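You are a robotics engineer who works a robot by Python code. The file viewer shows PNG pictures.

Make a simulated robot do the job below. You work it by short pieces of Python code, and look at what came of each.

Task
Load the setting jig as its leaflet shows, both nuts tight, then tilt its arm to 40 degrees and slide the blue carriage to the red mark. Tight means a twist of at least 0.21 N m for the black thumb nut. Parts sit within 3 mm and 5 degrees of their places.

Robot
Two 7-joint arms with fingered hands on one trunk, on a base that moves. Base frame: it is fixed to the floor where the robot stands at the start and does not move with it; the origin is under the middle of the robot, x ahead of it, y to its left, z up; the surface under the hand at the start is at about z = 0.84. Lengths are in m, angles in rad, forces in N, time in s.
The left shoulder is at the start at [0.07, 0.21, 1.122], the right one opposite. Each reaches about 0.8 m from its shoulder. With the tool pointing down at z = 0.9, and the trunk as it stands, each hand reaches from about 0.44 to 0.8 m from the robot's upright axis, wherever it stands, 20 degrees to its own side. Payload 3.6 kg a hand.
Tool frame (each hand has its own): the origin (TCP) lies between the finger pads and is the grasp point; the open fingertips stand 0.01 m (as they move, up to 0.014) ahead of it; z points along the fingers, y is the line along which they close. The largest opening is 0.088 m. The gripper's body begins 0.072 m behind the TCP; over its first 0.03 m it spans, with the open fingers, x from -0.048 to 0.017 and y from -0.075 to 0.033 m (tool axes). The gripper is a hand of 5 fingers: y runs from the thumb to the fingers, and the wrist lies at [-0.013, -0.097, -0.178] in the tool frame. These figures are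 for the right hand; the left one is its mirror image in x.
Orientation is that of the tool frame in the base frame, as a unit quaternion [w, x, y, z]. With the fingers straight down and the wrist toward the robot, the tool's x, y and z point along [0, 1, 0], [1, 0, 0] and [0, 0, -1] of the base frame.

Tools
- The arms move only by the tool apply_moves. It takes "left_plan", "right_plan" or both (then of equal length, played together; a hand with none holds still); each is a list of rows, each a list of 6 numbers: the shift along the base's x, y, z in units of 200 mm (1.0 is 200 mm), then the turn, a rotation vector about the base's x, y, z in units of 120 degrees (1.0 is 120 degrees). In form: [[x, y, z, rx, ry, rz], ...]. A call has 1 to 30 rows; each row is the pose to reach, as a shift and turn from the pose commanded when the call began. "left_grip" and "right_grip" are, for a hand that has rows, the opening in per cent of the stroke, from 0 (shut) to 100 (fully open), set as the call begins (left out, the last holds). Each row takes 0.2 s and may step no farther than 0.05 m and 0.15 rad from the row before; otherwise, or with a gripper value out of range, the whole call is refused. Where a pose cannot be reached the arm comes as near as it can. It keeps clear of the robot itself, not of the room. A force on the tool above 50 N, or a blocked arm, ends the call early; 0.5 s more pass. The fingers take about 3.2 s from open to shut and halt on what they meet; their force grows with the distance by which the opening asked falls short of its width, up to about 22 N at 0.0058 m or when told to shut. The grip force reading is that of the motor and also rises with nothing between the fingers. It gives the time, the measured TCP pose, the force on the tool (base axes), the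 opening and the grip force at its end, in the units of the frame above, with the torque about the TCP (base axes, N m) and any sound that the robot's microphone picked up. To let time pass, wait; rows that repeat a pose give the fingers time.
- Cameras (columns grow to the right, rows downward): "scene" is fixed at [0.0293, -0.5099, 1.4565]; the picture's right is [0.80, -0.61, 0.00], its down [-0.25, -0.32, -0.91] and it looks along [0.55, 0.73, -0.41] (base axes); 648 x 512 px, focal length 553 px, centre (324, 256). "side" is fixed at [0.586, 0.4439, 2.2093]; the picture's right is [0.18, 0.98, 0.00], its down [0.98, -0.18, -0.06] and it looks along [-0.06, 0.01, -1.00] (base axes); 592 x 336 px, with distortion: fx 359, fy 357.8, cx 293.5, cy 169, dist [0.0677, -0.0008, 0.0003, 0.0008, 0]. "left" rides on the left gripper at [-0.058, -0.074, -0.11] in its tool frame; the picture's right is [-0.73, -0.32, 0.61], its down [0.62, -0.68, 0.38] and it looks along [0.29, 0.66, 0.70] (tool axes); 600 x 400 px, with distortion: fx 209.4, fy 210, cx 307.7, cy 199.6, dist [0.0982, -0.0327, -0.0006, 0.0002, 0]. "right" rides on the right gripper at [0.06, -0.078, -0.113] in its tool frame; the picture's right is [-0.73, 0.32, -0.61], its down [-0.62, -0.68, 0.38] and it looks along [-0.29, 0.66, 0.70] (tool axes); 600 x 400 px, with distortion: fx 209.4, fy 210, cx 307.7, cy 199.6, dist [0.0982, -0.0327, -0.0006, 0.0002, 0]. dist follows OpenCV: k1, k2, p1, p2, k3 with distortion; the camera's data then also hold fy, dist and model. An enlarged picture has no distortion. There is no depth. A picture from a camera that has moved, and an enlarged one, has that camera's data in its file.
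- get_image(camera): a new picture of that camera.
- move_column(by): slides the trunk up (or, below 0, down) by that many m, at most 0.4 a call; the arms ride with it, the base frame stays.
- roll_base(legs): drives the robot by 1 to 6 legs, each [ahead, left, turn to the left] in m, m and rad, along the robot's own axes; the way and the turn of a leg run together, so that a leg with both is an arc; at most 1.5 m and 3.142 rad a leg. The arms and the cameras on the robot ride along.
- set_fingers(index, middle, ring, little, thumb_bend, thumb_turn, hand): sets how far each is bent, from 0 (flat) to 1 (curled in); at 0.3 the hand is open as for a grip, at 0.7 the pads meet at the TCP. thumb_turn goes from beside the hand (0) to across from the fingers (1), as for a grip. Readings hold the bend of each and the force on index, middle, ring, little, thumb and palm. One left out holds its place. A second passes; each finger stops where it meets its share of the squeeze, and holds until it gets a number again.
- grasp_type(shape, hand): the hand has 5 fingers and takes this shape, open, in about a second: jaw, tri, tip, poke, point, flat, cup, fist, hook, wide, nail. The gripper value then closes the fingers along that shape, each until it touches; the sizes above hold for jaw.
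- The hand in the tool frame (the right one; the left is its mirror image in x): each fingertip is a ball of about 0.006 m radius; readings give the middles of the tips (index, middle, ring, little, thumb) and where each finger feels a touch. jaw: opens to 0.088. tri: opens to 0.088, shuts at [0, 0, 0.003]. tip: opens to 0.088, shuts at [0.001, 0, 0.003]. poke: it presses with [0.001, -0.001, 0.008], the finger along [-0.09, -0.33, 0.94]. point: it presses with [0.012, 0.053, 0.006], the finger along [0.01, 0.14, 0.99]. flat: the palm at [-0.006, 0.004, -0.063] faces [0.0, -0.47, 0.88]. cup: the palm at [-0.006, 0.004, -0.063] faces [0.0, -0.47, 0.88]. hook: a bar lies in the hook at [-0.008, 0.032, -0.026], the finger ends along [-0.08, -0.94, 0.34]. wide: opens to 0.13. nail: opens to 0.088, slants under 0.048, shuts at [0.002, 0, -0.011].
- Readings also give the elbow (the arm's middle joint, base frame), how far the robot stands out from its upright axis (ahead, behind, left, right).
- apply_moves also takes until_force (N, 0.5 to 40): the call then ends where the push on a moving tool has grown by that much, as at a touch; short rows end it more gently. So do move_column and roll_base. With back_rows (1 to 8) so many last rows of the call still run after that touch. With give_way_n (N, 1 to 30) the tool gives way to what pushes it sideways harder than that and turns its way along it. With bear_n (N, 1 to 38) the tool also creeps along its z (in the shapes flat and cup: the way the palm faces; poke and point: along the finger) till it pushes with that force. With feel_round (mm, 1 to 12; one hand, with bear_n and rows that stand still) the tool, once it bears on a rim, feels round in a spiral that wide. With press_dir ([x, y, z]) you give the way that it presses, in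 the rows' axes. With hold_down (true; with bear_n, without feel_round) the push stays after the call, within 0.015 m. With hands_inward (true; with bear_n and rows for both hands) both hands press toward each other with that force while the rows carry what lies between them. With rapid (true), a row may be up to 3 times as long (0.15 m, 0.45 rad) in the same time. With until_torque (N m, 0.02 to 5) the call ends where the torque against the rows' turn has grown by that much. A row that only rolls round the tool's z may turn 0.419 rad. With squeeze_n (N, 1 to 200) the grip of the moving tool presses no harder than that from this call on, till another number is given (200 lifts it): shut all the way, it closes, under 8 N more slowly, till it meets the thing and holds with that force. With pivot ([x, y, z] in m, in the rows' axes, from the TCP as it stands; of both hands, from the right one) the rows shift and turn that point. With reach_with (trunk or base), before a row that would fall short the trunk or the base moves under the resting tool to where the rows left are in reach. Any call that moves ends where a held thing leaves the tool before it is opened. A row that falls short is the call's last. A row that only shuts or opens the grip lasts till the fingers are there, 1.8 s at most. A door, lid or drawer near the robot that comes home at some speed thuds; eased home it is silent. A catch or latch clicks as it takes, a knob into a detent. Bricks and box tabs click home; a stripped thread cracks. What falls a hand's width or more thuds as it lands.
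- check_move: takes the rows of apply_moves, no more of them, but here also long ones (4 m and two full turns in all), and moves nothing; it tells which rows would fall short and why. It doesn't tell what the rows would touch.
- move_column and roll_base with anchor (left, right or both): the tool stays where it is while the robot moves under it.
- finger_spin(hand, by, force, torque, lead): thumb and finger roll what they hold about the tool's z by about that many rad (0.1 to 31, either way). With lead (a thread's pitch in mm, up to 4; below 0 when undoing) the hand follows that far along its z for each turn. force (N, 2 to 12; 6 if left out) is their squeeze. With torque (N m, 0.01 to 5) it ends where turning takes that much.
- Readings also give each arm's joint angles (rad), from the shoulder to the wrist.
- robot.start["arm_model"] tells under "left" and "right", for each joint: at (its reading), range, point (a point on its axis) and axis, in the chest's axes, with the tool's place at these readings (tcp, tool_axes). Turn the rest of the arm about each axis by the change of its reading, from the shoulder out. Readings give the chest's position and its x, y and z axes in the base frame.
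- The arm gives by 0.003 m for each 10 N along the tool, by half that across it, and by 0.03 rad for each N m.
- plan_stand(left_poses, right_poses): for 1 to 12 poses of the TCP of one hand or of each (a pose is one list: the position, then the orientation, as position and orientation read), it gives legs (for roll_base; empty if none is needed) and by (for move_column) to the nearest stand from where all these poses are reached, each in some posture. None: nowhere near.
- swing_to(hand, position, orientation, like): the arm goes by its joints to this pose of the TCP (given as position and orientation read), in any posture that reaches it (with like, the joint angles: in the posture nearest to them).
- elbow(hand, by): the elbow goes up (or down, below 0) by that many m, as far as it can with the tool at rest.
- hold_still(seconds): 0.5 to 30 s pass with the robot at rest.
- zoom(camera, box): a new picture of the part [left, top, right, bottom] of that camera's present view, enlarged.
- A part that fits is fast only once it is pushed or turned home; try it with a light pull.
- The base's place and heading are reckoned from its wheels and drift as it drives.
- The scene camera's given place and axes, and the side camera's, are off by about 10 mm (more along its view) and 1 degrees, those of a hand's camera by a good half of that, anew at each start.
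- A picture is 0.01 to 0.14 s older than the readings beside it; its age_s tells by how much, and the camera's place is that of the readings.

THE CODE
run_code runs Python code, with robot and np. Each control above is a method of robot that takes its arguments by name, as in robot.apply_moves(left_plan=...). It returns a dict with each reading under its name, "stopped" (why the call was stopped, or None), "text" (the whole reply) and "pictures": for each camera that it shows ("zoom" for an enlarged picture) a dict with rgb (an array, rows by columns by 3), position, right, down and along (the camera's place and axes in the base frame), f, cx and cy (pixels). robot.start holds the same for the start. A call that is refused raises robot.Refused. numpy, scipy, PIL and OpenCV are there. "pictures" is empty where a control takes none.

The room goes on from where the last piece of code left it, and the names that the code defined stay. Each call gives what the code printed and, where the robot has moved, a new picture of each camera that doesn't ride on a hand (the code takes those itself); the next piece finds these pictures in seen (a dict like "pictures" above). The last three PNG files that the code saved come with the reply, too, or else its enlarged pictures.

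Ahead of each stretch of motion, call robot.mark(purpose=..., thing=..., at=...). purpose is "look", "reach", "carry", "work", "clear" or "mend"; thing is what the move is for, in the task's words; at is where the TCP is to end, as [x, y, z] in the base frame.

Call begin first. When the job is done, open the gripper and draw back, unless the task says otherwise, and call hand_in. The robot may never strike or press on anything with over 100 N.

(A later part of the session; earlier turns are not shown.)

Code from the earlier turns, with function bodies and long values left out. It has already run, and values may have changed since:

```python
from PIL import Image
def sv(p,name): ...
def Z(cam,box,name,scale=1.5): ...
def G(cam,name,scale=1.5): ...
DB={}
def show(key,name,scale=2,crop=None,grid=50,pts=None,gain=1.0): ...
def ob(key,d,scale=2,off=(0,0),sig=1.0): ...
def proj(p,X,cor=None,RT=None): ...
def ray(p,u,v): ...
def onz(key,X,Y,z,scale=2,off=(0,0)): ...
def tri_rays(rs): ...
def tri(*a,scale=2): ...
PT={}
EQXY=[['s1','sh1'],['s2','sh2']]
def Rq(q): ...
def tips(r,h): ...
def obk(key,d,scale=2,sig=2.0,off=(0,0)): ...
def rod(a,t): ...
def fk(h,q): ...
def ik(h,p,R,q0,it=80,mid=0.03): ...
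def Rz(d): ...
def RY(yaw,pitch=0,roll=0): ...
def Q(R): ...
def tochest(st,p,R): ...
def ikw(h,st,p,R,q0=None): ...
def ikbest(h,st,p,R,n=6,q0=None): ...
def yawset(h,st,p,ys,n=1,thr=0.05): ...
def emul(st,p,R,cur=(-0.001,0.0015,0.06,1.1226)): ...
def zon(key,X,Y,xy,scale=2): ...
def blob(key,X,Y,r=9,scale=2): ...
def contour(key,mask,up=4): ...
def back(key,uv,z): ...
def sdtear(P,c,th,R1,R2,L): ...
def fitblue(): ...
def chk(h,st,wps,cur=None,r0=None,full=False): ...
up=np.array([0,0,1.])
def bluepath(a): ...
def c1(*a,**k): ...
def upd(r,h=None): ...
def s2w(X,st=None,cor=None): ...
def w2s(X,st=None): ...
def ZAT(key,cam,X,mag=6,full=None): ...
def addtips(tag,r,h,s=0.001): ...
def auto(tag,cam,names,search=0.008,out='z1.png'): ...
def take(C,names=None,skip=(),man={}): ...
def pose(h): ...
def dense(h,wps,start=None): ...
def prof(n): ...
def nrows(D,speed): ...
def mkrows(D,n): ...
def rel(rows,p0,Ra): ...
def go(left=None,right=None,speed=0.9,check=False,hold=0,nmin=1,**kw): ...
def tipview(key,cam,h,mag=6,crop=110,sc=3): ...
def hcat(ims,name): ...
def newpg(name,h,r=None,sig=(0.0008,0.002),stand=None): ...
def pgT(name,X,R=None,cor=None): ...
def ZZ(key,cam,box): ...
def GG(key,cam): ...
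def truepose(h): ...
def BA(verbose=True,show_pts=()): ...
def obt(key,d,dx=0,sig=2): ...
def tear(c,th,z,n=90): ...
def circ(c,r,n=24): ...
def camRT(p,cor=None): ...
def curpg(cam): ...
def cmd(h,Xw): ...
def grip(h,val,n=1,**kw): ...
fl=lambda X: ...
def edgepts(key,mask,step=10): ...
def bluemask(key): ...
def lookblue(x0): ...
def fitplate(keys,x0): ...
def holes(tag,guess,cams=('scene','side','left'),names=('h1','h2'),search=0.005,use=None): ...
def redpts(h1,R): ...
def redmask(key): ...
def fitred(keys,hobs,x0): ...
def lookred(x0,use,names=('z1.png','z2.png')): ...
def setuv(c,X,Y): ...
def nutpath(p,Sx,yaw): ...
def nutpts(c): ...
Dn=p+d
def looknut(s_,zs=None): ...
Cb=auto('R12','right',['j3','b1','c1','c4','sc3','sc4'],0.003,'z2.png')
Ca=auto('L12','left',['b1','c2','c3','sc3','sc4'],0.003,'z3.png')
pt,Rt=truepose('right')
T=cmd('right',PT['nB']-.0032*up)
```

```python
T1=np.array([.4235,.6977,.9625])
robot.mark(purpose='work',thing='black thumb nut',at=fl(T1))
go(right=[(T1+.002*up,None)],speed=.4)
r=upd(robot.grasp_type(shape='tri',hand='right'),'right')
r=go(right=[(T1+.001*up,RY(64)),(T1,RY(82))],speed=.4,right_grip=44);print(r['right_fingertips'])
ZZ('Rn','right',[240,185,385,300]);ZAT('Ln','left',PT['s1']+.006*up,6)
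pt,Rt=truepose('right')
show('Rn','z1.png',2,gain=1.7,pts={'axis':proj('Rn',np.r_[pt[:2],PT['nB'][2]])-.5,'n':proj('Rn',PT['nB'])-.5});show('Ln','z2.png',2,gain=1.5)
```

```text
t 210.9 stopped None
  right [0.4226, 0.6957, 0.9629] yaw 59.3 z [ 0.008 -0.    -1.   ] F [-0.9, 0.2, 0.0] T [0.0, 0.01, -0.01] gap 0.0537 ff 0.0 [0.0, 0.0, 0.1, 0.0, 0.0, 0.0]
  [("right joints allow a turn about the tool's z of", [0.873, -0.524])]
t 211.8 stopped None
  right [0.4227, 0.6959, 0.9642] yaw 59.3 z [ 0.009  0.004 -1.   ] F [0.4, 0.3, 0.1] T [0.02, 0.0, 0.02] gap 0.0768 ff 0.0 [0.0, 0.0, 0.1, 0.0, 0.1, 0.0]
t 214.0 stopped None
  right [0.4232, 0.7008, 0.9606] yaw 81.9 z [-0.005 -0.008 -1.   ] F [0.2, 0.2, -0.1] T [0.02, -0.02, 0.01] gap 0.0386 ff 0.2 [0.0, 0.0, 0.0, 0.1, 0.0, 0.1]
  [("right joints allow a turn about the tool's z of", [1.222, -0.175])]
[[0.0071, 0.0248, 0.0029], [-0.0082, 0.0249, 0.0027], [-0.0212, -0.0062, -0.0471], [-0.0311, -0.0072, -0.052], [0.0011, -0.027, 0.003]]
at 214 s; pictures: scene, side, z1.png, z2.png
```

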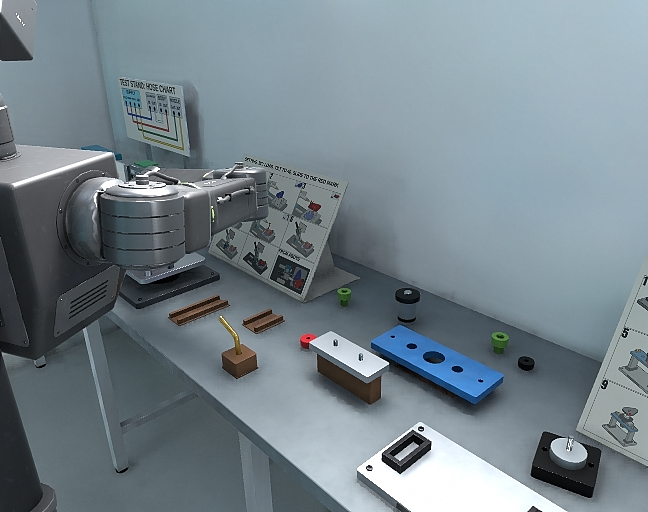

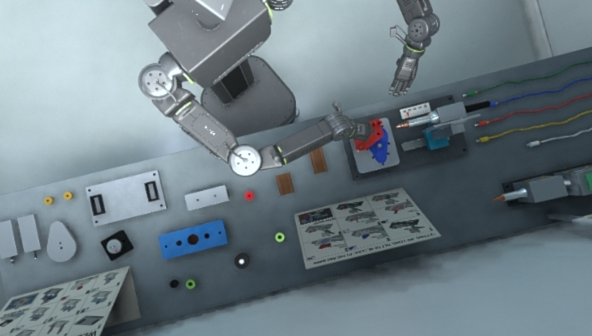

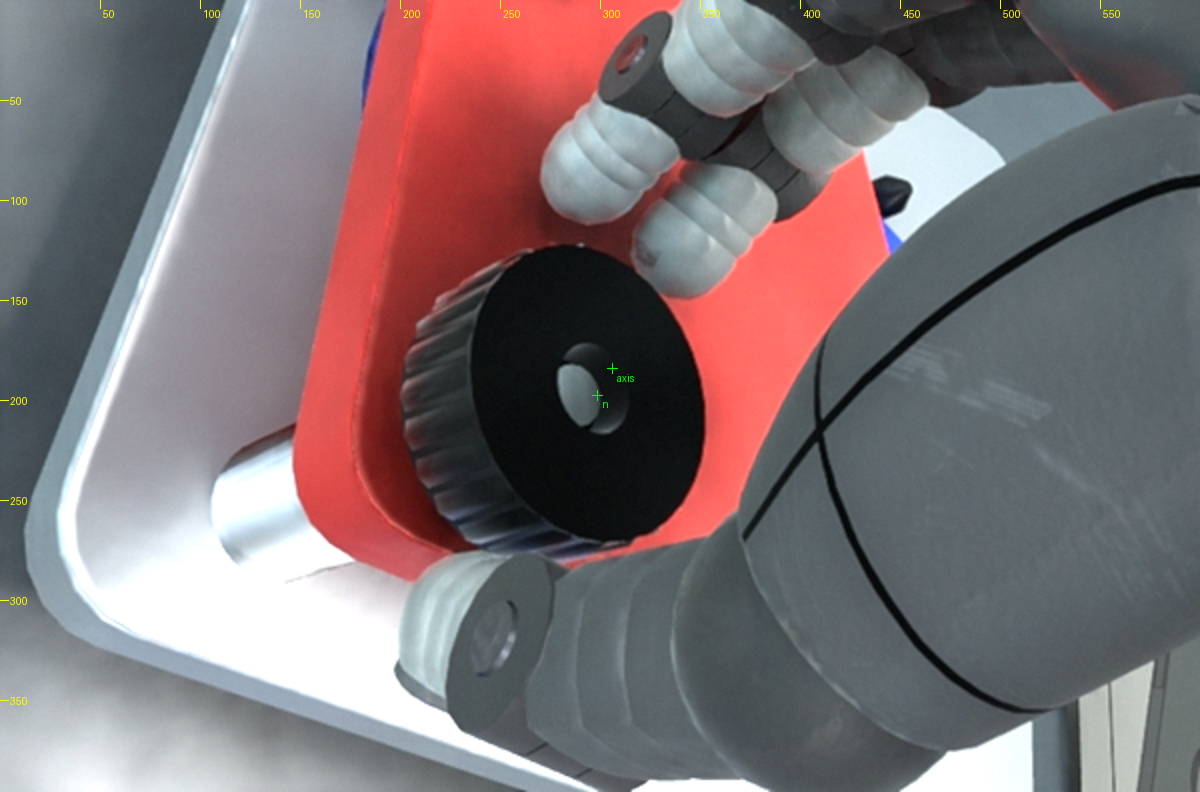

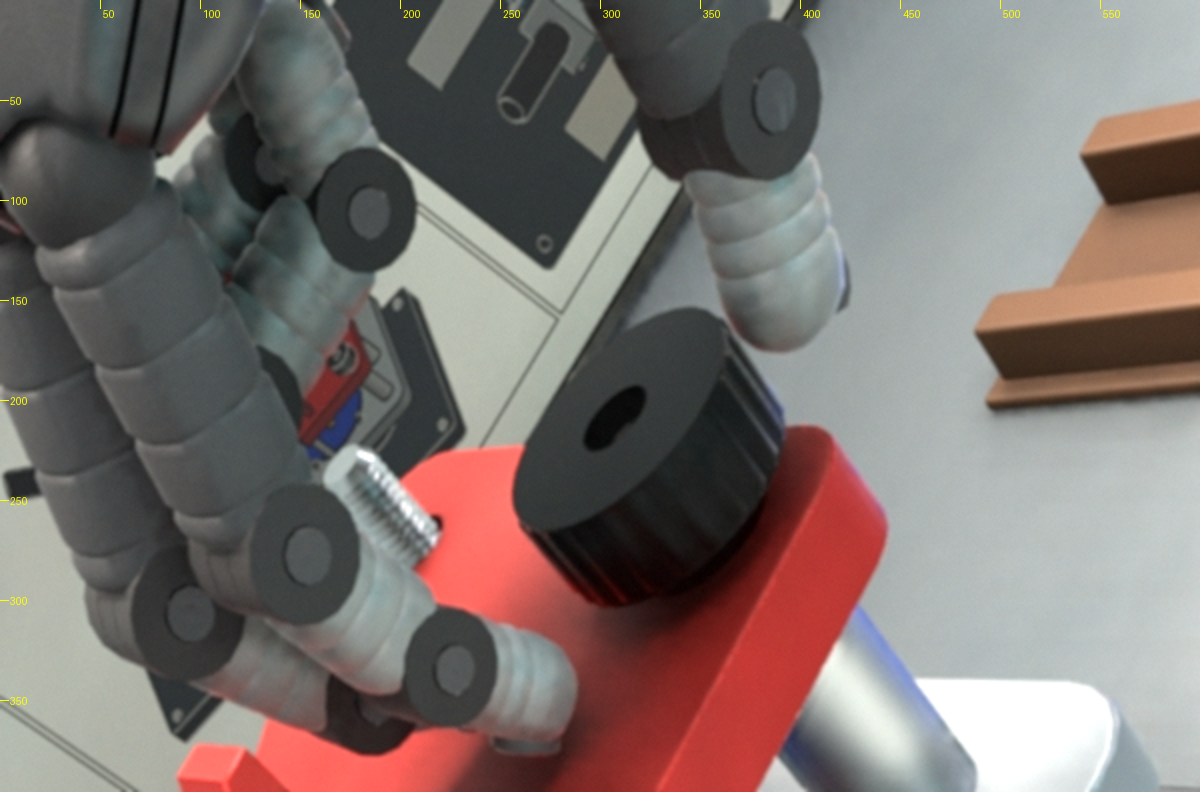

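```python
d=[-.001/.2,-.0022/.2,.0012/.2,0,0,0]
r=upd(robot.apply_moves(right_plan=[d]*8,right_grip=0,squeeze_n=22),'right');print(r['right_fingertips'])
ZAT('Lk0','left',PT['s1']+.006*up,6)
def twist(deg,step=2.0,tq=0.27,**kw):
    n=int(np.ceil(abs(deg)/step));return upd(robot.apply_moves(right_plan=[[0,0,0,0,0,-deg*(i+1)/n/120] for i in range(n)],until_torque=tq,**kw),'right')
if r['right_finger_force']>10:
    r=twist(36);print(r['right_fingertips'])
ZZ('Rn','right',[240,185,385,300]);ZAT('Lk1','left',PT['s1']+.006*up,6)
show('Rn','z1.png',2,gain=1.7)
def crop(k,b,g=2.5,s=3): im=Image.fromarray(np.clip(DB[k]['rgb']*g,0,255).astype(np.uint8)).crop(b);return im.resize((im.width*s,im.height*s),Image.BICUBIC)
hcat([crop(k,(220,120,440,350)) for k in('Lk0','Lk1')],'z2.png')
```

```text
t 215.9 stopped None
  right [0.4233, 0.6981, 0.9618] yaw 82.0 z [-0.005 -0.008 -1.   ] F [1.1, -0.8, 0.1] T [-0.02, -0.03, 0.02] gap 0.0178 ff 22.1 [10.7, 10.3, 0.0, 0.0, 21.6, 0.0]
  [('left_mean force', [0.3, 0.0, -0.05]), ('right_mean force', [0.28, -0.31, 0.2]), ('right_touch', [[0.0071, 0.0134, 0.0032], [-0.0068, 0.0116, 0.0032], None, None, [0.0002, -0.015, 0.0022]]), ("right joints allow a turn about the tool's z of", [1.222, -0.175])]
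[[0.0073, 0.0157, 0.0029], [-0.0078, 0.0149, 0.0029], [-0.0212, -0.006, -0.0516], [-0.0302, -0.0068, -0.0563], [-0.0008, -0.0181, 0.0021]]
t 221.4 stopped stopped in row 14 (right hand): the torque grew by the amount asked; the commanded pose is now the measured one
  right [0.4232, 0.6988, 0.9615] yaw 57.0 z [-0.005  0.004 -1.   ] F [-4.0, 1.1, 0.5] T [0.0, -0.01, 0.28] gap 0.0167 ff 22.1 [13.1, 9.3, 0.1, 0.1, 20.5, 0.0]
  [('right_touch', [[0.0064, 0.0127, 0.0024], [-0.0066, 0.012, 0.0029], None, None, [0.0013, -0.0145, 0.0025]]), ("right joints allow a turn about the tool's z of", [0.698, -0.698]), ('stopped in row 14 (right hand)', 'the torque grew by the amount asked; the commanded pose is now the measured one')]
[[0.0079, 0.0148, 0.003], [-0.0084, 0.0154, 0.0034], [-0.022, -0.0039, -0.0548], [-0.0309, -0.006, -0.0594], [0.0011, -0.0184, 0.0018]]
at 221 s; pictures: scene, side, z1.png, z2.png
```

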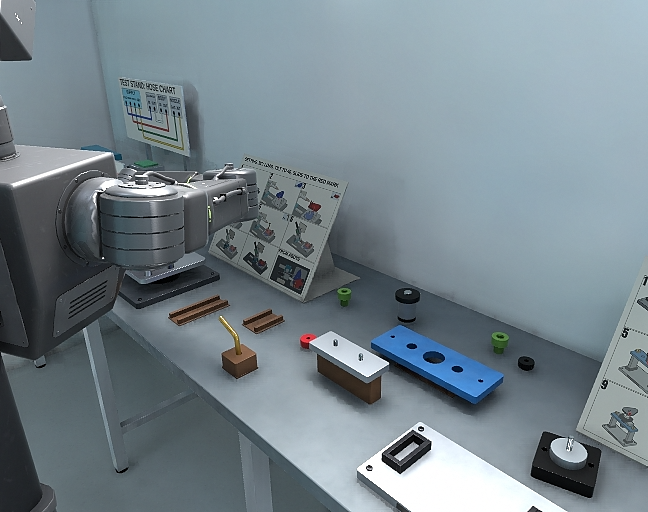

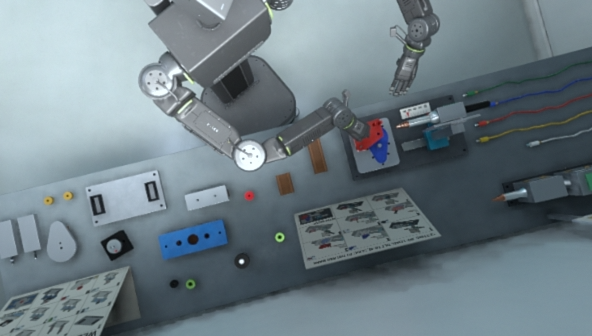

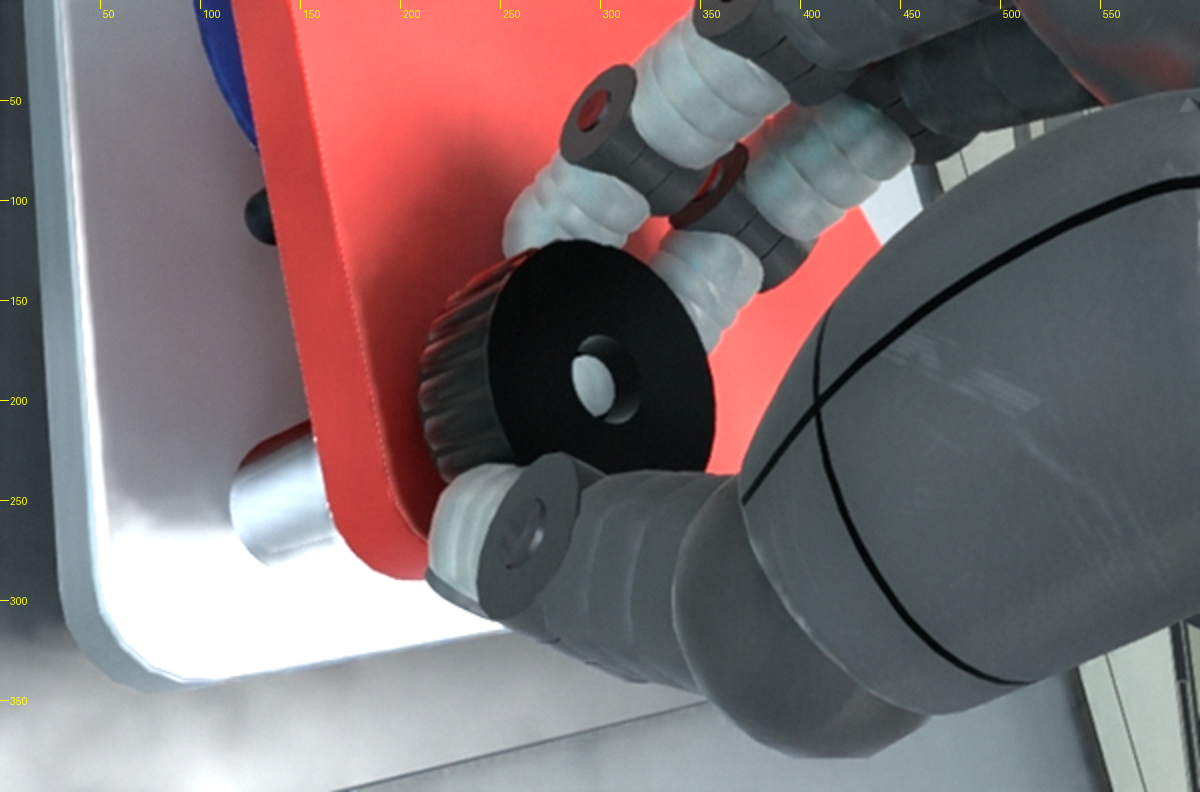

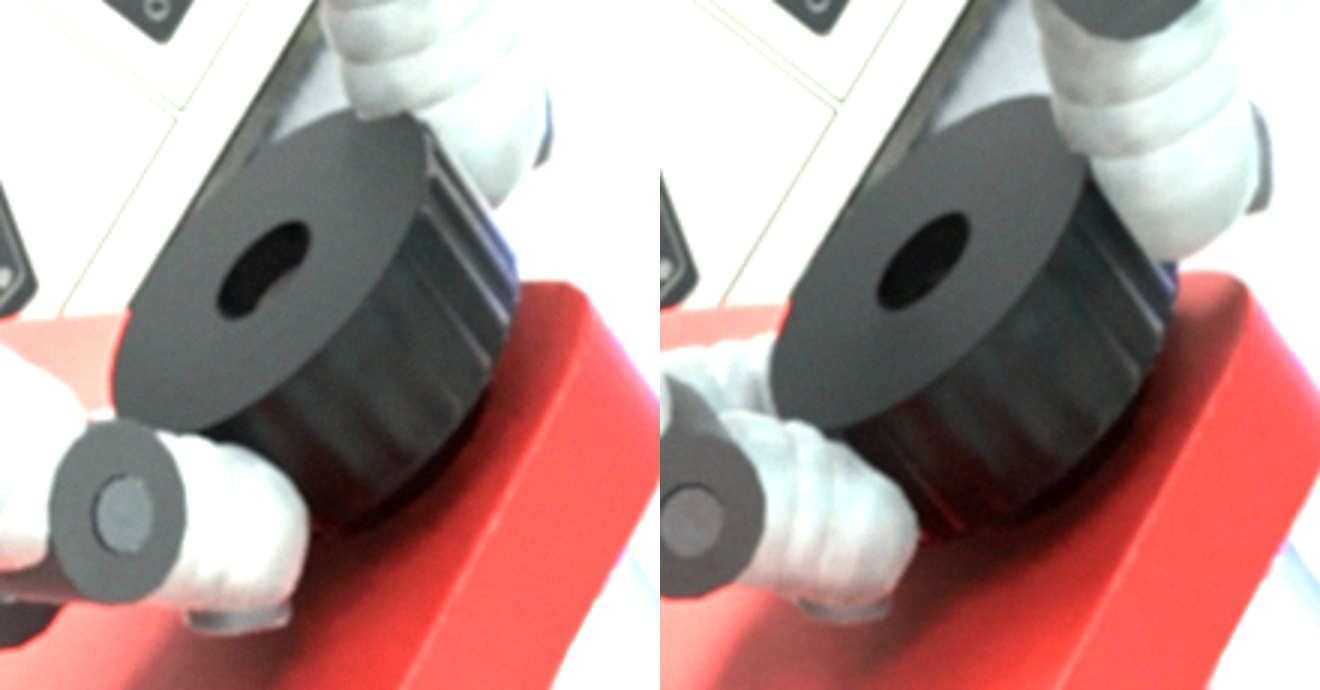

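```python
p,Rp=pose('right');N2=w2s(PT['n2'])
def back2(yaw): return [(p+.025*up,None),(p+[.02,-.03,.06],None),([.57,.52,1.03],RY(48)),([.71,.25,1.02],RY(20)),(N2+[-.025,.035,.11],RY(yaw+4)),(N2+.04*up,RY(yaw))]
oks=[go(right=back2(y)+[(N2-.004*up,None)],check=True) for y in(-15,-25)]
if any(oks):
    y=(-15,-25)[oks.index(True)]
    robot.mark(purpose='clear',thing='black thumb nut',at=fl(p+.03*up))
    r=grip('right',46)
    robot.mark(purpose='reach',thing='second black thumb nut',at=fl(N2-.003*up))
    r=go(right=back2(y),speed=.85)
    r=upd(robot.grasp_type(shape='tip',hand='right'),'right');print(r['right_joint angles'],N2)
    Cb=auto('R13','right',['bp2','bp4','g1','n2'],0.005,'z2.png');show('R13_full','z3.png',gain=1.3)
    ZAT('Ln','left',PT['s1']+.006*up,5);show('Ln','z1.png',2,gain=1.5)
```

```text
24 rows: every row is in reach
24 rows: every row is in reach
t 223.1 stopped None
  right [0.423, 0.6994, 0.9622] yaw 56.6 z [-0.006 -0.    -1.   ] F [0.0, 0.4, -0.7] T [0.0, -0.01, 0.0] gap 0.0395 ff 0.0 [0.0, 0.0, 0.0, 0.0, 0.1, 0.1]
  [('left_mean force', [-0.2, 0.06, 0.04]), ('right_mean force', [-0.57, 0.03, -0.08]), ("right joints allow a turn about the tool's z of", [0.698, -0.698])]
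t 229.2 stopped None
  right [0.8547, -0.0507, 0.8965] yaw -15.3 z [-0.001  0.004 -1.   ] F [0.6, -0.4, -0.3] T [0.01, 0.02, 0.01] gap 0.0395 ff 0.1 [0.0, 0.0, 0.1, 0.1, 0.1, 0.0]
  [("right joints allow a turn about the tool's z of", [0.873, -0.175])]
t 230.1 stopped None
  right [0.8548, -0.0505, 0.8965] yaw -15.3 z [-0.001  0.004 -1.   ] F [0.0, -0.7, -0.6] T [0.01, -0.01, -0.01] gap 0.0782 ff 0.1 [0.0, 0.0, 0.0, 0.0, 0.1, 0.1]
[1.251, 1.225, -1.714, 0.867, -1.778, 0.599, -2.457] [ 0.8546 -0.0504  0.8579]
at 231 s; pictures: scene, side, z2.png, z3.png, z1.png
```

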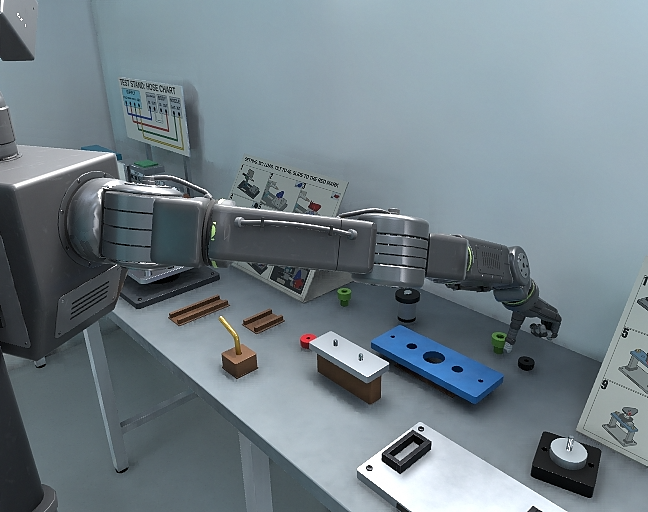

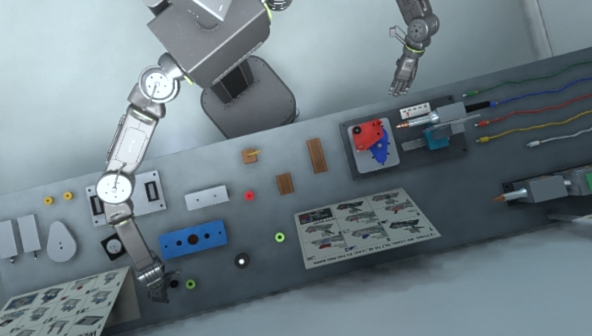

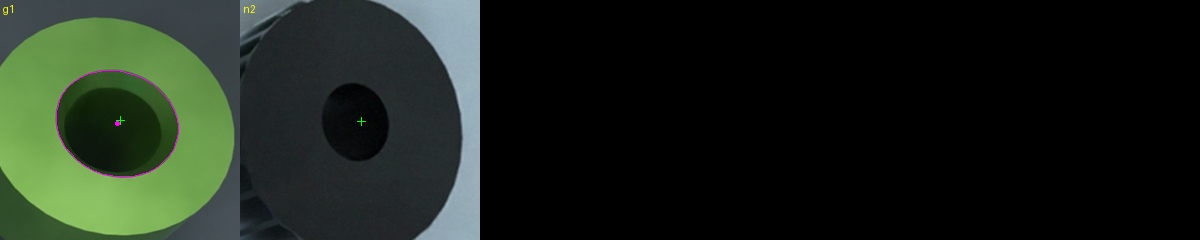

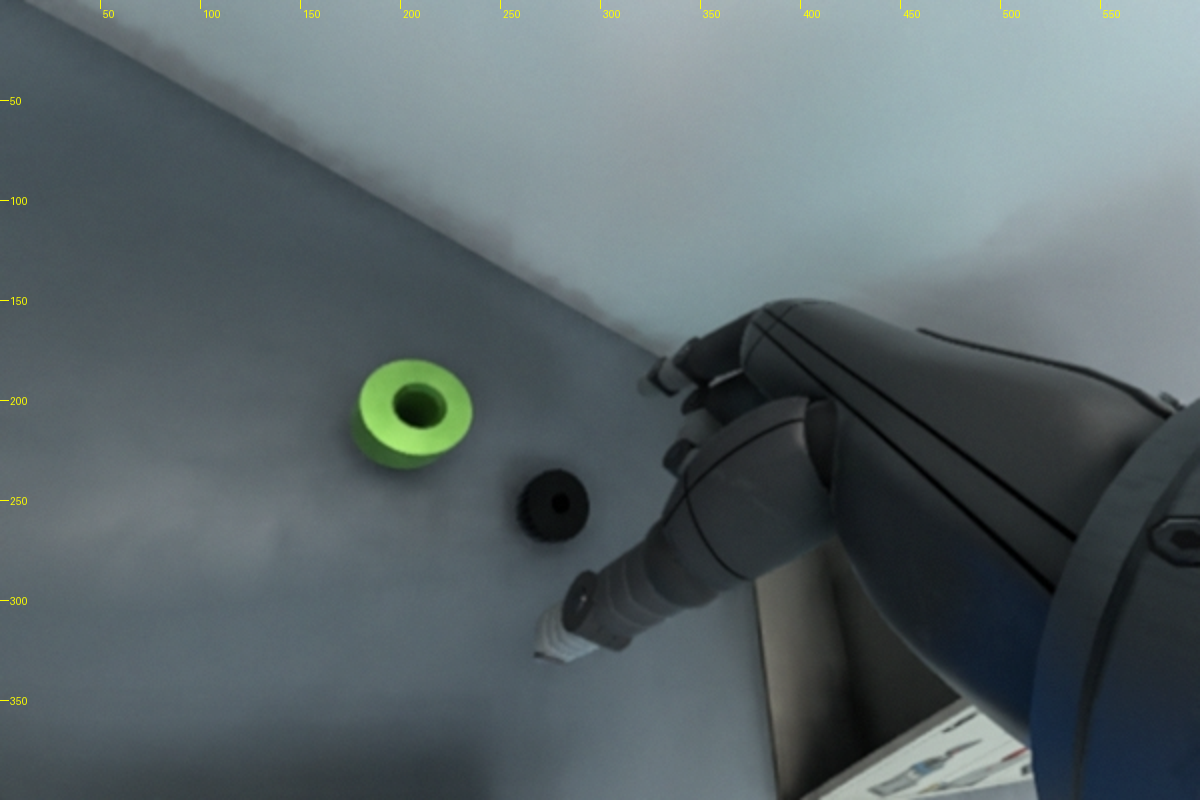

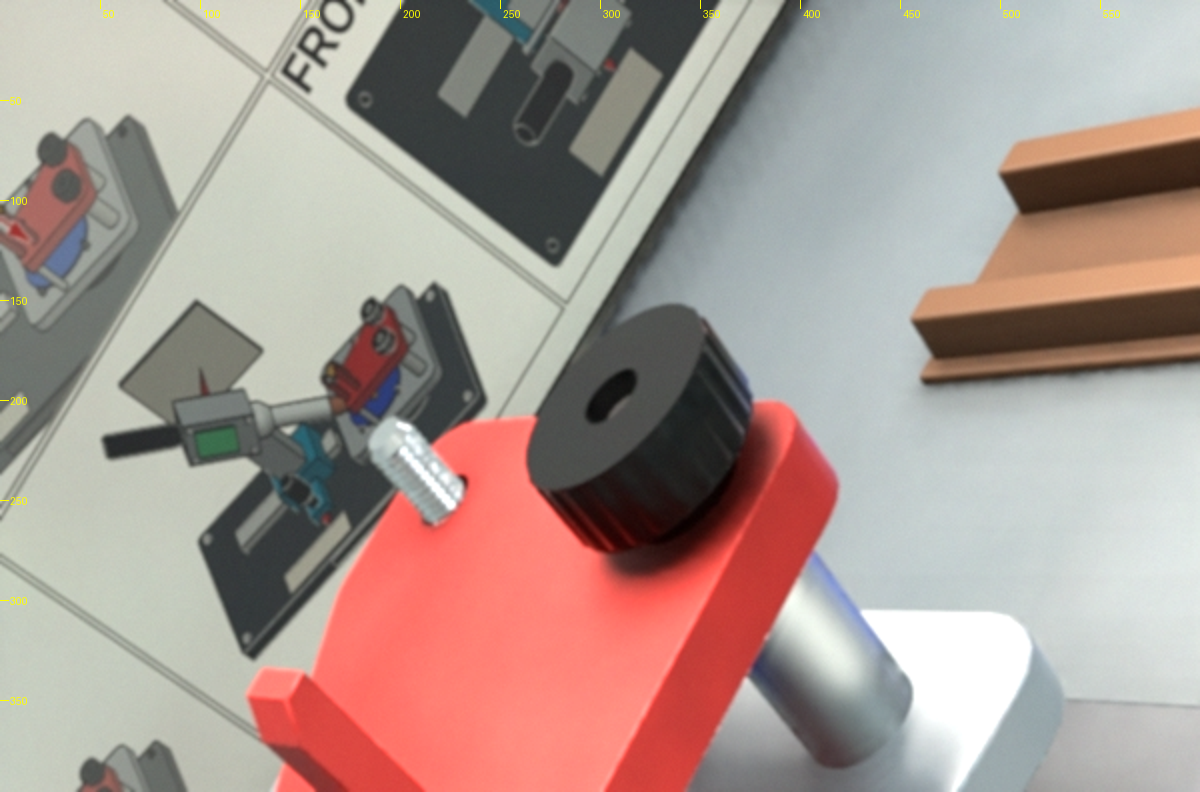

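```python
take(Cb,names=['g1'],man=dict(n2=(355,122)));BA(0)
T=cmd('right',PT['n2']-.003*up);print(T)
robot.mark(purpose='reach',thing='second black thumb nut',at=fl(T))
r=go(right=[(T+.02*up,None),(T,None)],speed=.15,right_grip=46);print(r['right_fingertips'])
ZZ('Rn0','right',[255,195,370,290]);pt,Rt=truepose('right');print(Rt.T@(PT['n2']-pt))
show('Rn0','z1.png',2,gain=2,pts={'axis':proj('Rn0',np.r_[pt[:2],PT['n2'][2]])-.5,'n':proj('Rn0',PT['n2'])-.5})
```

```text
[ 0.8545 -0.0503  0.8539]
t 233.0 stopped None
  right [0.8545, -0.05, 0.8552] yaw -15.3 z [-0.001  0.004 -1.   ] F [0.4, 0.2, 1.5] T [-0.01, 0.0, -0.02] gap 0.0409 ff 0.1 [0.0, 0.0, 0.0, 0.0, 0.1, 0.1]
  [("right joints allow a turn about the tool's z of", [0.698, 0.0])]
[[0.0, 0.0261, 0.0025], [-0.0074, -0.0034, -0.0402], [-0.0212, -0.0064, -0.0463], [-0.03, -0.007, -0.0521], [-0.0002, -0.0265, 0.0016]]
[-0.0003  0.0003 -0.0025]
at 233 s; pictures: scene, side, z1.png
```

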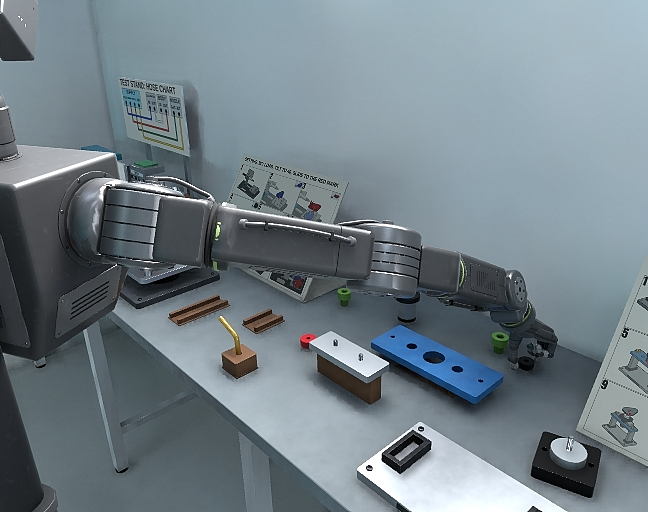

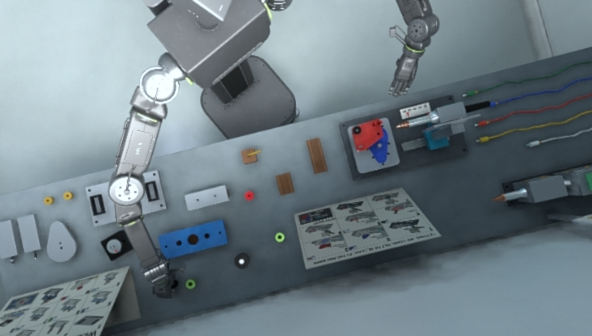

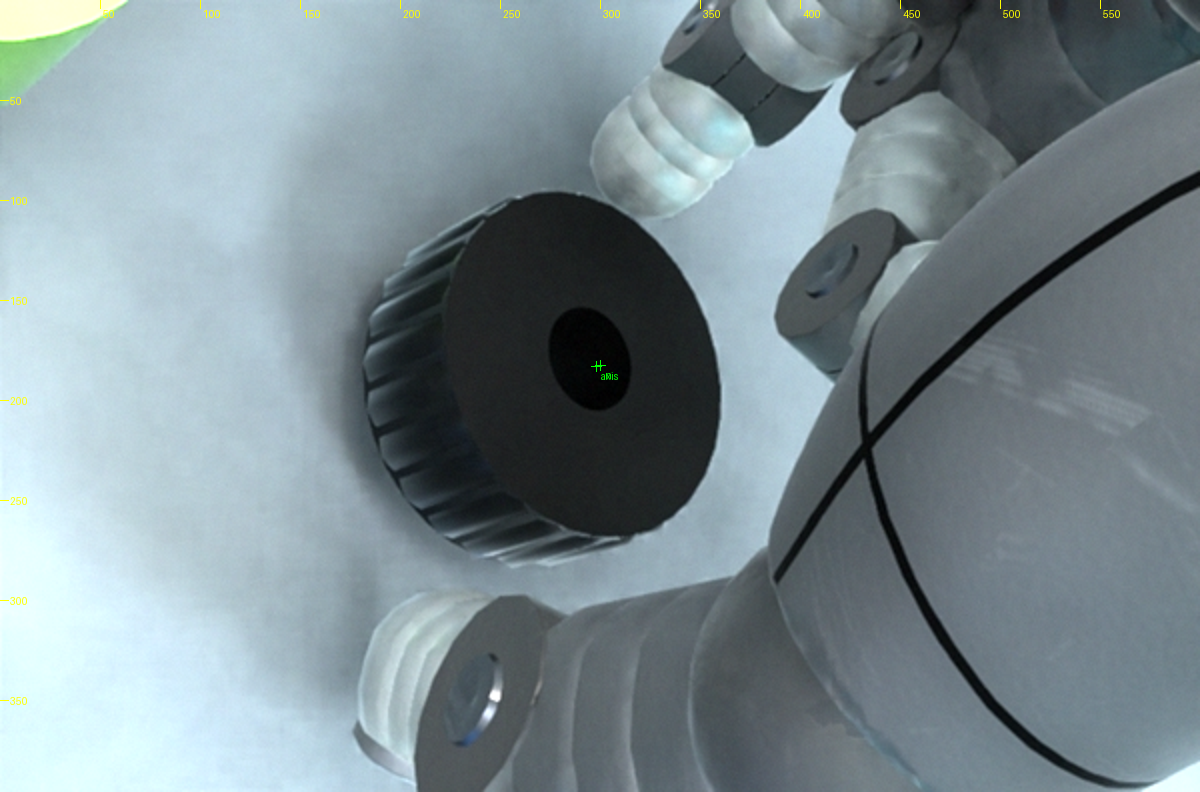

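```python
r=upd(robot.apply_moves(right_plan=[[.0003/.2,.0003/.2,-.0008/.2,0,0,0]]*7,right_grip=0,squeeze_n=8),'right');print(r['right_fingertips'])
ZZ('Rn0','right',[255,195,370,290])
p,Rp=pose('right');S2=w2s(PT['s2'])
wr=[(p+[-.002,.002,.04],None),(p+[-.04,.05,.12],RY(-8)),([.72,.26,1.03],RY(22)),([.58,.55,1.03],RY(54)),(S2+[.005,-.01,.05],RY(66)),(S2+.024*up,None)]
if r['right_finger_force']>2.5 and .02<r['right_finger_gap']<.03 and go(right=wr+[(S2,None)],check=True):
    robot.mark(purpose='carry',thing='second black thumb nut',at=fl(S2+.003*up))
    r=go(right=wr,speed=.8);print(r['right_fingertips'],r['right_joint angles'],S2)
    ZZ('Rn2w','right',[200,180,400,340]);ZAT('Ln2','left',PT['s2']+.008*up,6)
    show('Rn2w','z1.png',2,gain=1.7,pts={'s':proj('Rn2w',PT['s2'])-.5});show('Ln2','z2.png',2,gain=1.5)
    Cb=auto('R14','right',['j3','sc3','sc4'],0.003,'_a.png');Ca=auto('L14','left',['b1','c2','c3','sc3','sc4'],0.003,'_b.png')
    M=Image.new('RGB',(1200,480));M.paste(Image.open('_a.png'),(0,0));M.paste(Image.open('_b.png'),(0,240));import os;os.remove('_a.png');os.remove('_b.png');M.save('z3.png')
```

```text
t 235.6 stopped None
  right [0.855, -0.0514, 0.8536] yaw -15.3 z [-0.001  0.004 -1.   ] F [0.1, 1.3, 0.1] T [-0.01, 0.0, -0.02] gap 0.0256 ff 8.0 [7.3, 0.0, 0.0, 0.0, 7.3, 0.0]
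  [('left_mean force', [0.15, -0.11, -0.03]), ('right_mean force', [-0.22, 0.0, 0.15]), ('right_touch', [[-0.0009, 0.0135, 0.0032], None, None, None, [0.0017, -0.0139, 0.0022]]), ("right joints allow a turn about the tool's z of", [0.698, 0.0])]
[[-0.0006, 0.0182, 0.003], [-0.0073, -0.002, -0.0491], [-0.0215, -0.0051, -0.054], [-0.0313, -0.0067, -0.0584], [-0.0007, -0.0179, 0.0017]]
23 rows: every row is in reach
t 242.1 stopped None
  right [0.4795, 0.7041, 0.987] yaw 66.0 z [ 0.002  0.002 -1.   ] F [-0.1, 0.1, 0.3] T [0.0, 0.0, 0.01] gap 0.0246 ff 7.9 [6.7, 0.0, 0.2, 0.1, 6.9, 0.0]
  [('right_touch', [[0.0001, 0.0146, 0.0028], None, None, None, [0.0004, -0.0138, 0.0023]]), ("right joints allow a turn about the tool's z of", [1.047, -0.349])]
[[-0.0003, 0.0166, 0.0029], [-0.0073, -0.002, -0.0491], [-0.021, -0.0032, -0.0548], [-0.0309, -0.0042, -0.0596], [-0.0007, -0.019, 0.0025]] [1.464, -0.023, -1.635, 1.223, -2.098, 0.97, -2.353] [0.4804 0.702  0.9626]
at 242 s; pictures: scene, side, z1.png, z2.png, z3.png
```

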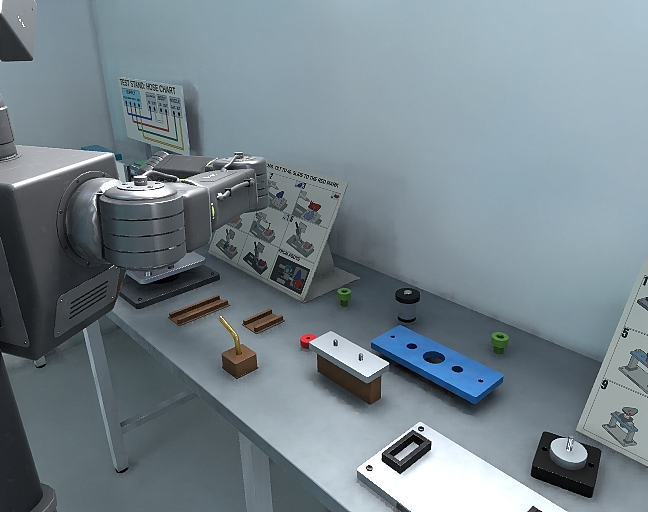

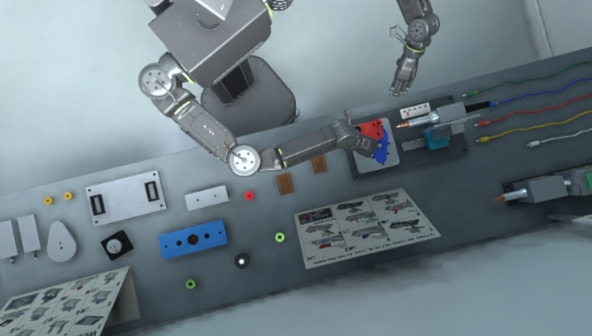

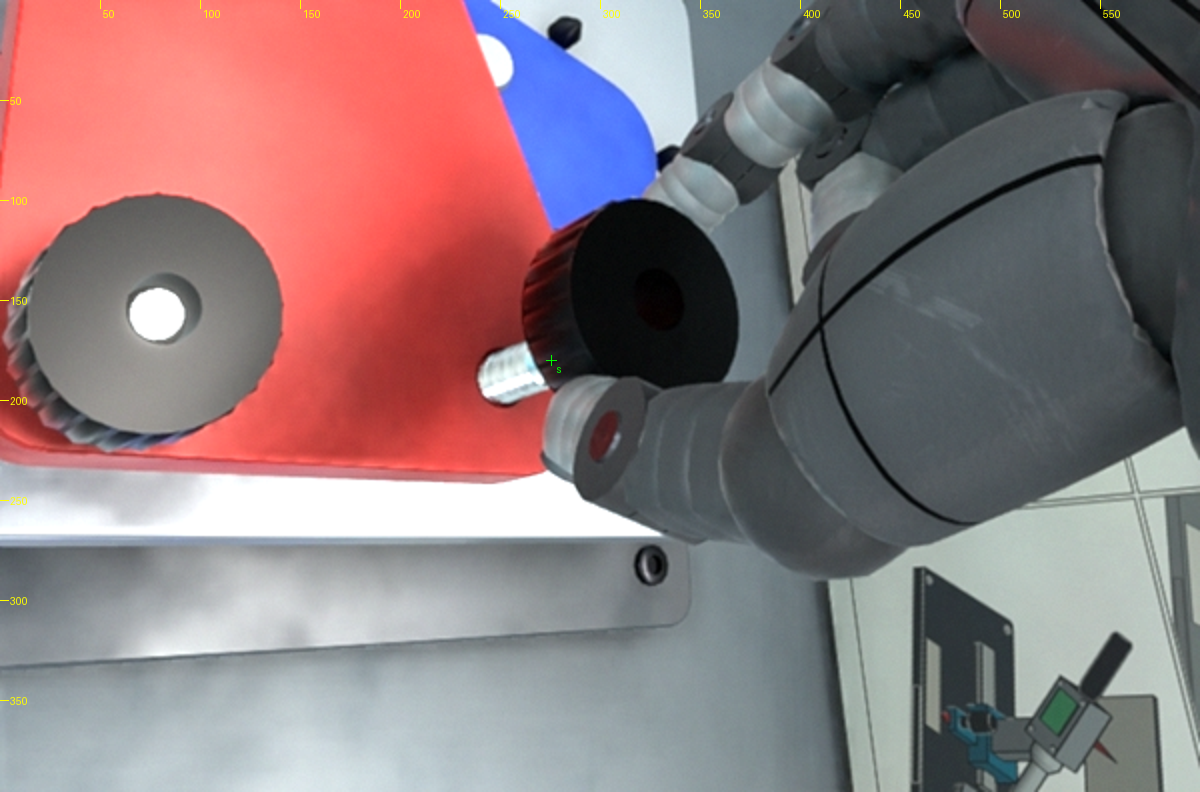

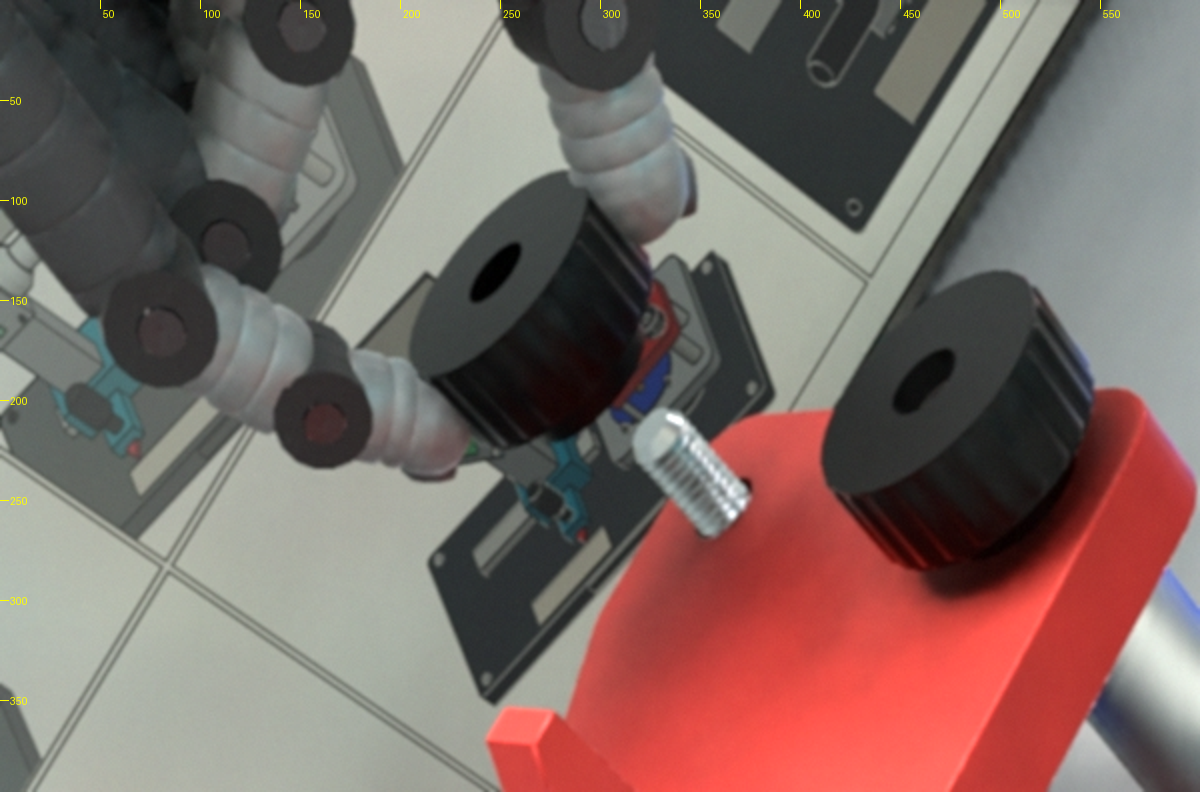

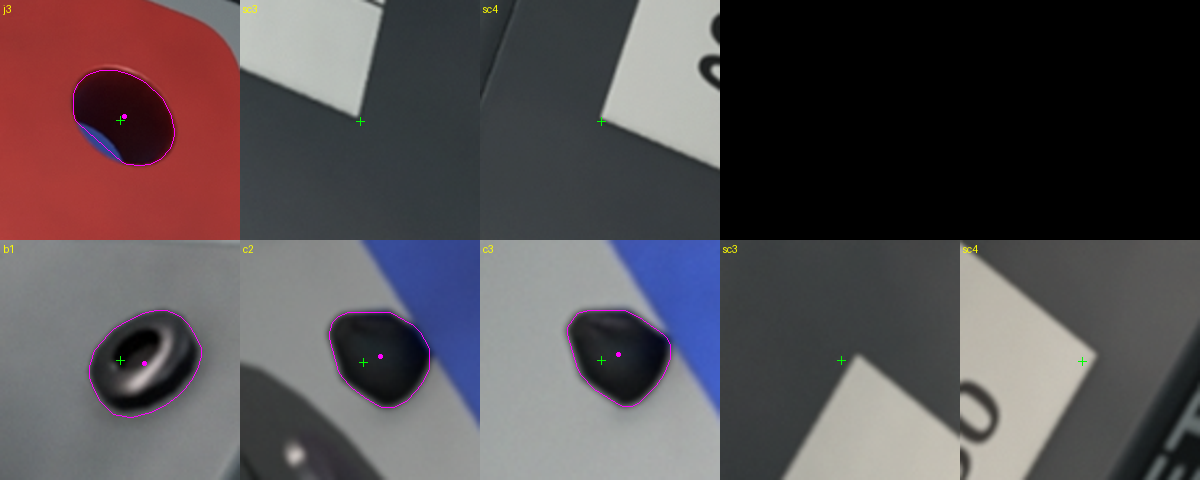

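```python
take(Cb,names=[],man=dict(j3=(123,117),sc3=(359,117),sc4=(602,119)));take(Ca,names=['c2','c3'],man=dict(b1=(137,350-240),sc3=(857,354-240),sc4=(1097,355-240)))
ob('Ln2',dict(s2=(654,430),nC=(495,272),nB=(924,381)));ob('Rn2w',dict(j2=(501,377),nC=(659,298),s1=(157,313),nB=(164,307),b2=(653,564),c3=(565,32)))
BA(1,['s2','j2','nC']);d=PT['s2']+.017*up-PT['nC'];print('shift mm',d*1000)
pt,Rt=truepose('right');print('nut in tool',Rt.T@(PT['nC']-pt))
p,Rp=pose('right');Dn=p+d;AX2=cmd('right',PT['s2'])
if np.abs(d[:2]).max()<.004:
    robot.mark(purpose='carry',thing='second black thumb nut',at=fl(Dn-.009*up))
    rows=[(Dn+z*up,Rp) for z in(.008,.004,.002,.0005,-.001,-.003,-.005,-.007,-.0085,-.01,-.0115)]
    r=upd(robot.apply_moves(right_plan=rel(rows,p,Rp),until_force=2.5),'right');print(Dn,AX2,r['right_fingertips'])
    looknut('s2')
```

```text
left [ 0.0038 -0.001  -0.0194 -0.0032 -0.0079  0.0029] [0.0005 0.0005 0.0006 0.0019 0.0016 0.0015]
right [-0.0023 -0.0004  0.0003 -0.0041  0.0037 -0.0049] [0.0005 0.0005 0.0005 0.0019 0.0019 0.0017]
st1 [-0.001  -0.0033  0.      0.0004 -0.0006 -0.0017] [0.0017 0.0016 0.0008 0.0012 0.0014 0.0023]
pgr28 [ 0. -0.  0. -0. -0.  0.] [0.002 0.002 0.002 0.003 0.003 0.003]
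pgr29 [-0.0001 -0.0004 -0.     -0.0001  0.     -0.0007] [0.0007 0.0006 0.0008 0.0019 0.0021 0.0017]
pgl30 [ 0.0006  0.0013  0.0004  0.0005 -0.0012  0.0004] [0.0008 0.0008 0.0008 0.0021 0.0024 0.0021]
s2 [0.4799 0.6986 0.9627] stand: [0.4804 0.702  0.9625]
Traceback (most recent call last):
  File "code66", line 4, in <module>
    BA(1,['s2','j2','nC']);d=PT['s2']+.017*up-PT['nC'];print('shift mm',d*1000)
    ~~^^^^^^^^^^^^^^^^^^^^
  File "code30", line 72, in BA
    for n in show_pts: print(n,PT[n],'stand:',w2s(PT[n]))
                               ~~^^^
KeyError: 'j2'
at 242 s; pictures: none, as the robot has not moved
```

```python
ob('Ln2',dict(j2=(724,509)))
BA(1,['s2','j2','nC']);d=PT['s2']+.017*up-PT['nC'];print('shift mm',d*1000)
pt,Rt=truepose('right');print('nut in tool',Rt.T@(PT['nC']-pt))
p,Rp=pose('right');Dn=p+d;AX2=cmd('right',PT['s2'])
if np.abs(d[:2]).max()<.004:
    robot.mark(purpose='carry',thing='second black thumb nut',at=fl(Dn-.009*up))
    rows=[(Dn+z*up,Rp) for z in(.008,.004,.002,.0005,-.001,-.003,-.005,-.007,-.0085,-.01,-.0115)]
    r=upd(robot.apply_moves(right_plan=rel(rows,p,Rp),until_force=2.5),'right');print(Dn,AX2,r['right_fingertips'])
    looknut('s2')
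```

```text
left [ 0.0038 -0.001  -0.0194 -0.0032 -0.0078  0.003 ] [0.0005 0.0005 0.0006 0.0018 0.0016 0.0015]
right [-0.0023 -0.0004  0.0003 -0.0042  0.0037 -0.0049] [0.0005 0.0005 0.0005 0.0019 0.0019 0.0017]
st1 [-0.0008 -0.0032  0.      0.0004 -0.0005 -0.002 ] [0.0017 0.0016 0.0008 0.0012 0.0014 0.0022]
pgr28 [ 0.  0. -0. -0.  0. -0.] [0.002 0.002 0.002 0.003 0.003 0.003]
pgr29 [-0.0001 -0.0004  0.     -0.0002  0.     -0.0006] [0.0007 0.0006 0.0008 0.0019 0.0021 0.0017]
pgl30 [ 0.0006  0.0013  0.0004  0.0005 -0.0011  0.0004] [0.0008 0.0008 0.0008 0.0021 0.0024 0.0021]
s2 [0.4801 0.6987 0.9626] stand: [0.4804 0.702  0.9625]
j2 [0.48   0.6986 0.9484] stand: [0.4804 0.702  0.9483]
nC [0.4791 0.7009 0.99  ] stand: [0.4794 0.7042 0.9899]
rms 0.34722408101224717
shift mm [  1.0309  -2.2098 -10.4058]
nut in tool [ 0.0002  0.0005 -0.0028]
t 245.0 stopped stopped in row 11 (right hand): the force on the tool changed by as much as was asked; the commanded pose now lies on the row's line, as far along as the tool got
  right [0.4804, 0.7011, 0.9679] yaw 66.2 z [ 0.003  0.005 -1.   ] F [0.1, 1.6, -0.1] T [0.0, 0.0, 0.0] gap 0.0255 ff 7.7 [8.0, 0.1, 0.1, 0.1, 6.5, 0.0]
  [('right_touch', [[0.0, 0.0147, 0.0028], None, None, None, [0.0012, -0.0129, 0.0029]]), ("right joints allow a turn about the tool's z of", [1.047, -0.349]), ('stopped in row 11 (right hand)', "the force on the tool changed by as much as was asked; the commanded pose now lies on the row's line, as far along as the tool got")]
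[0.4805 0.7019 0.9766] [0.4805 0.7024 0.9624] [[0.0009, 0.0185, 0.0033], [-0.0073, -0.002, -0.0491], [-0.021, -0.0032, -0.0548], [-0.0309, -0.0042, -0.0596], [0.0011, -0.0176, 0.0018]]
model nut top 0.9723400569393637 above seated by mm 7.010990162856889
at 245 s; pictures: scene, side, z1.png, z2.png
```

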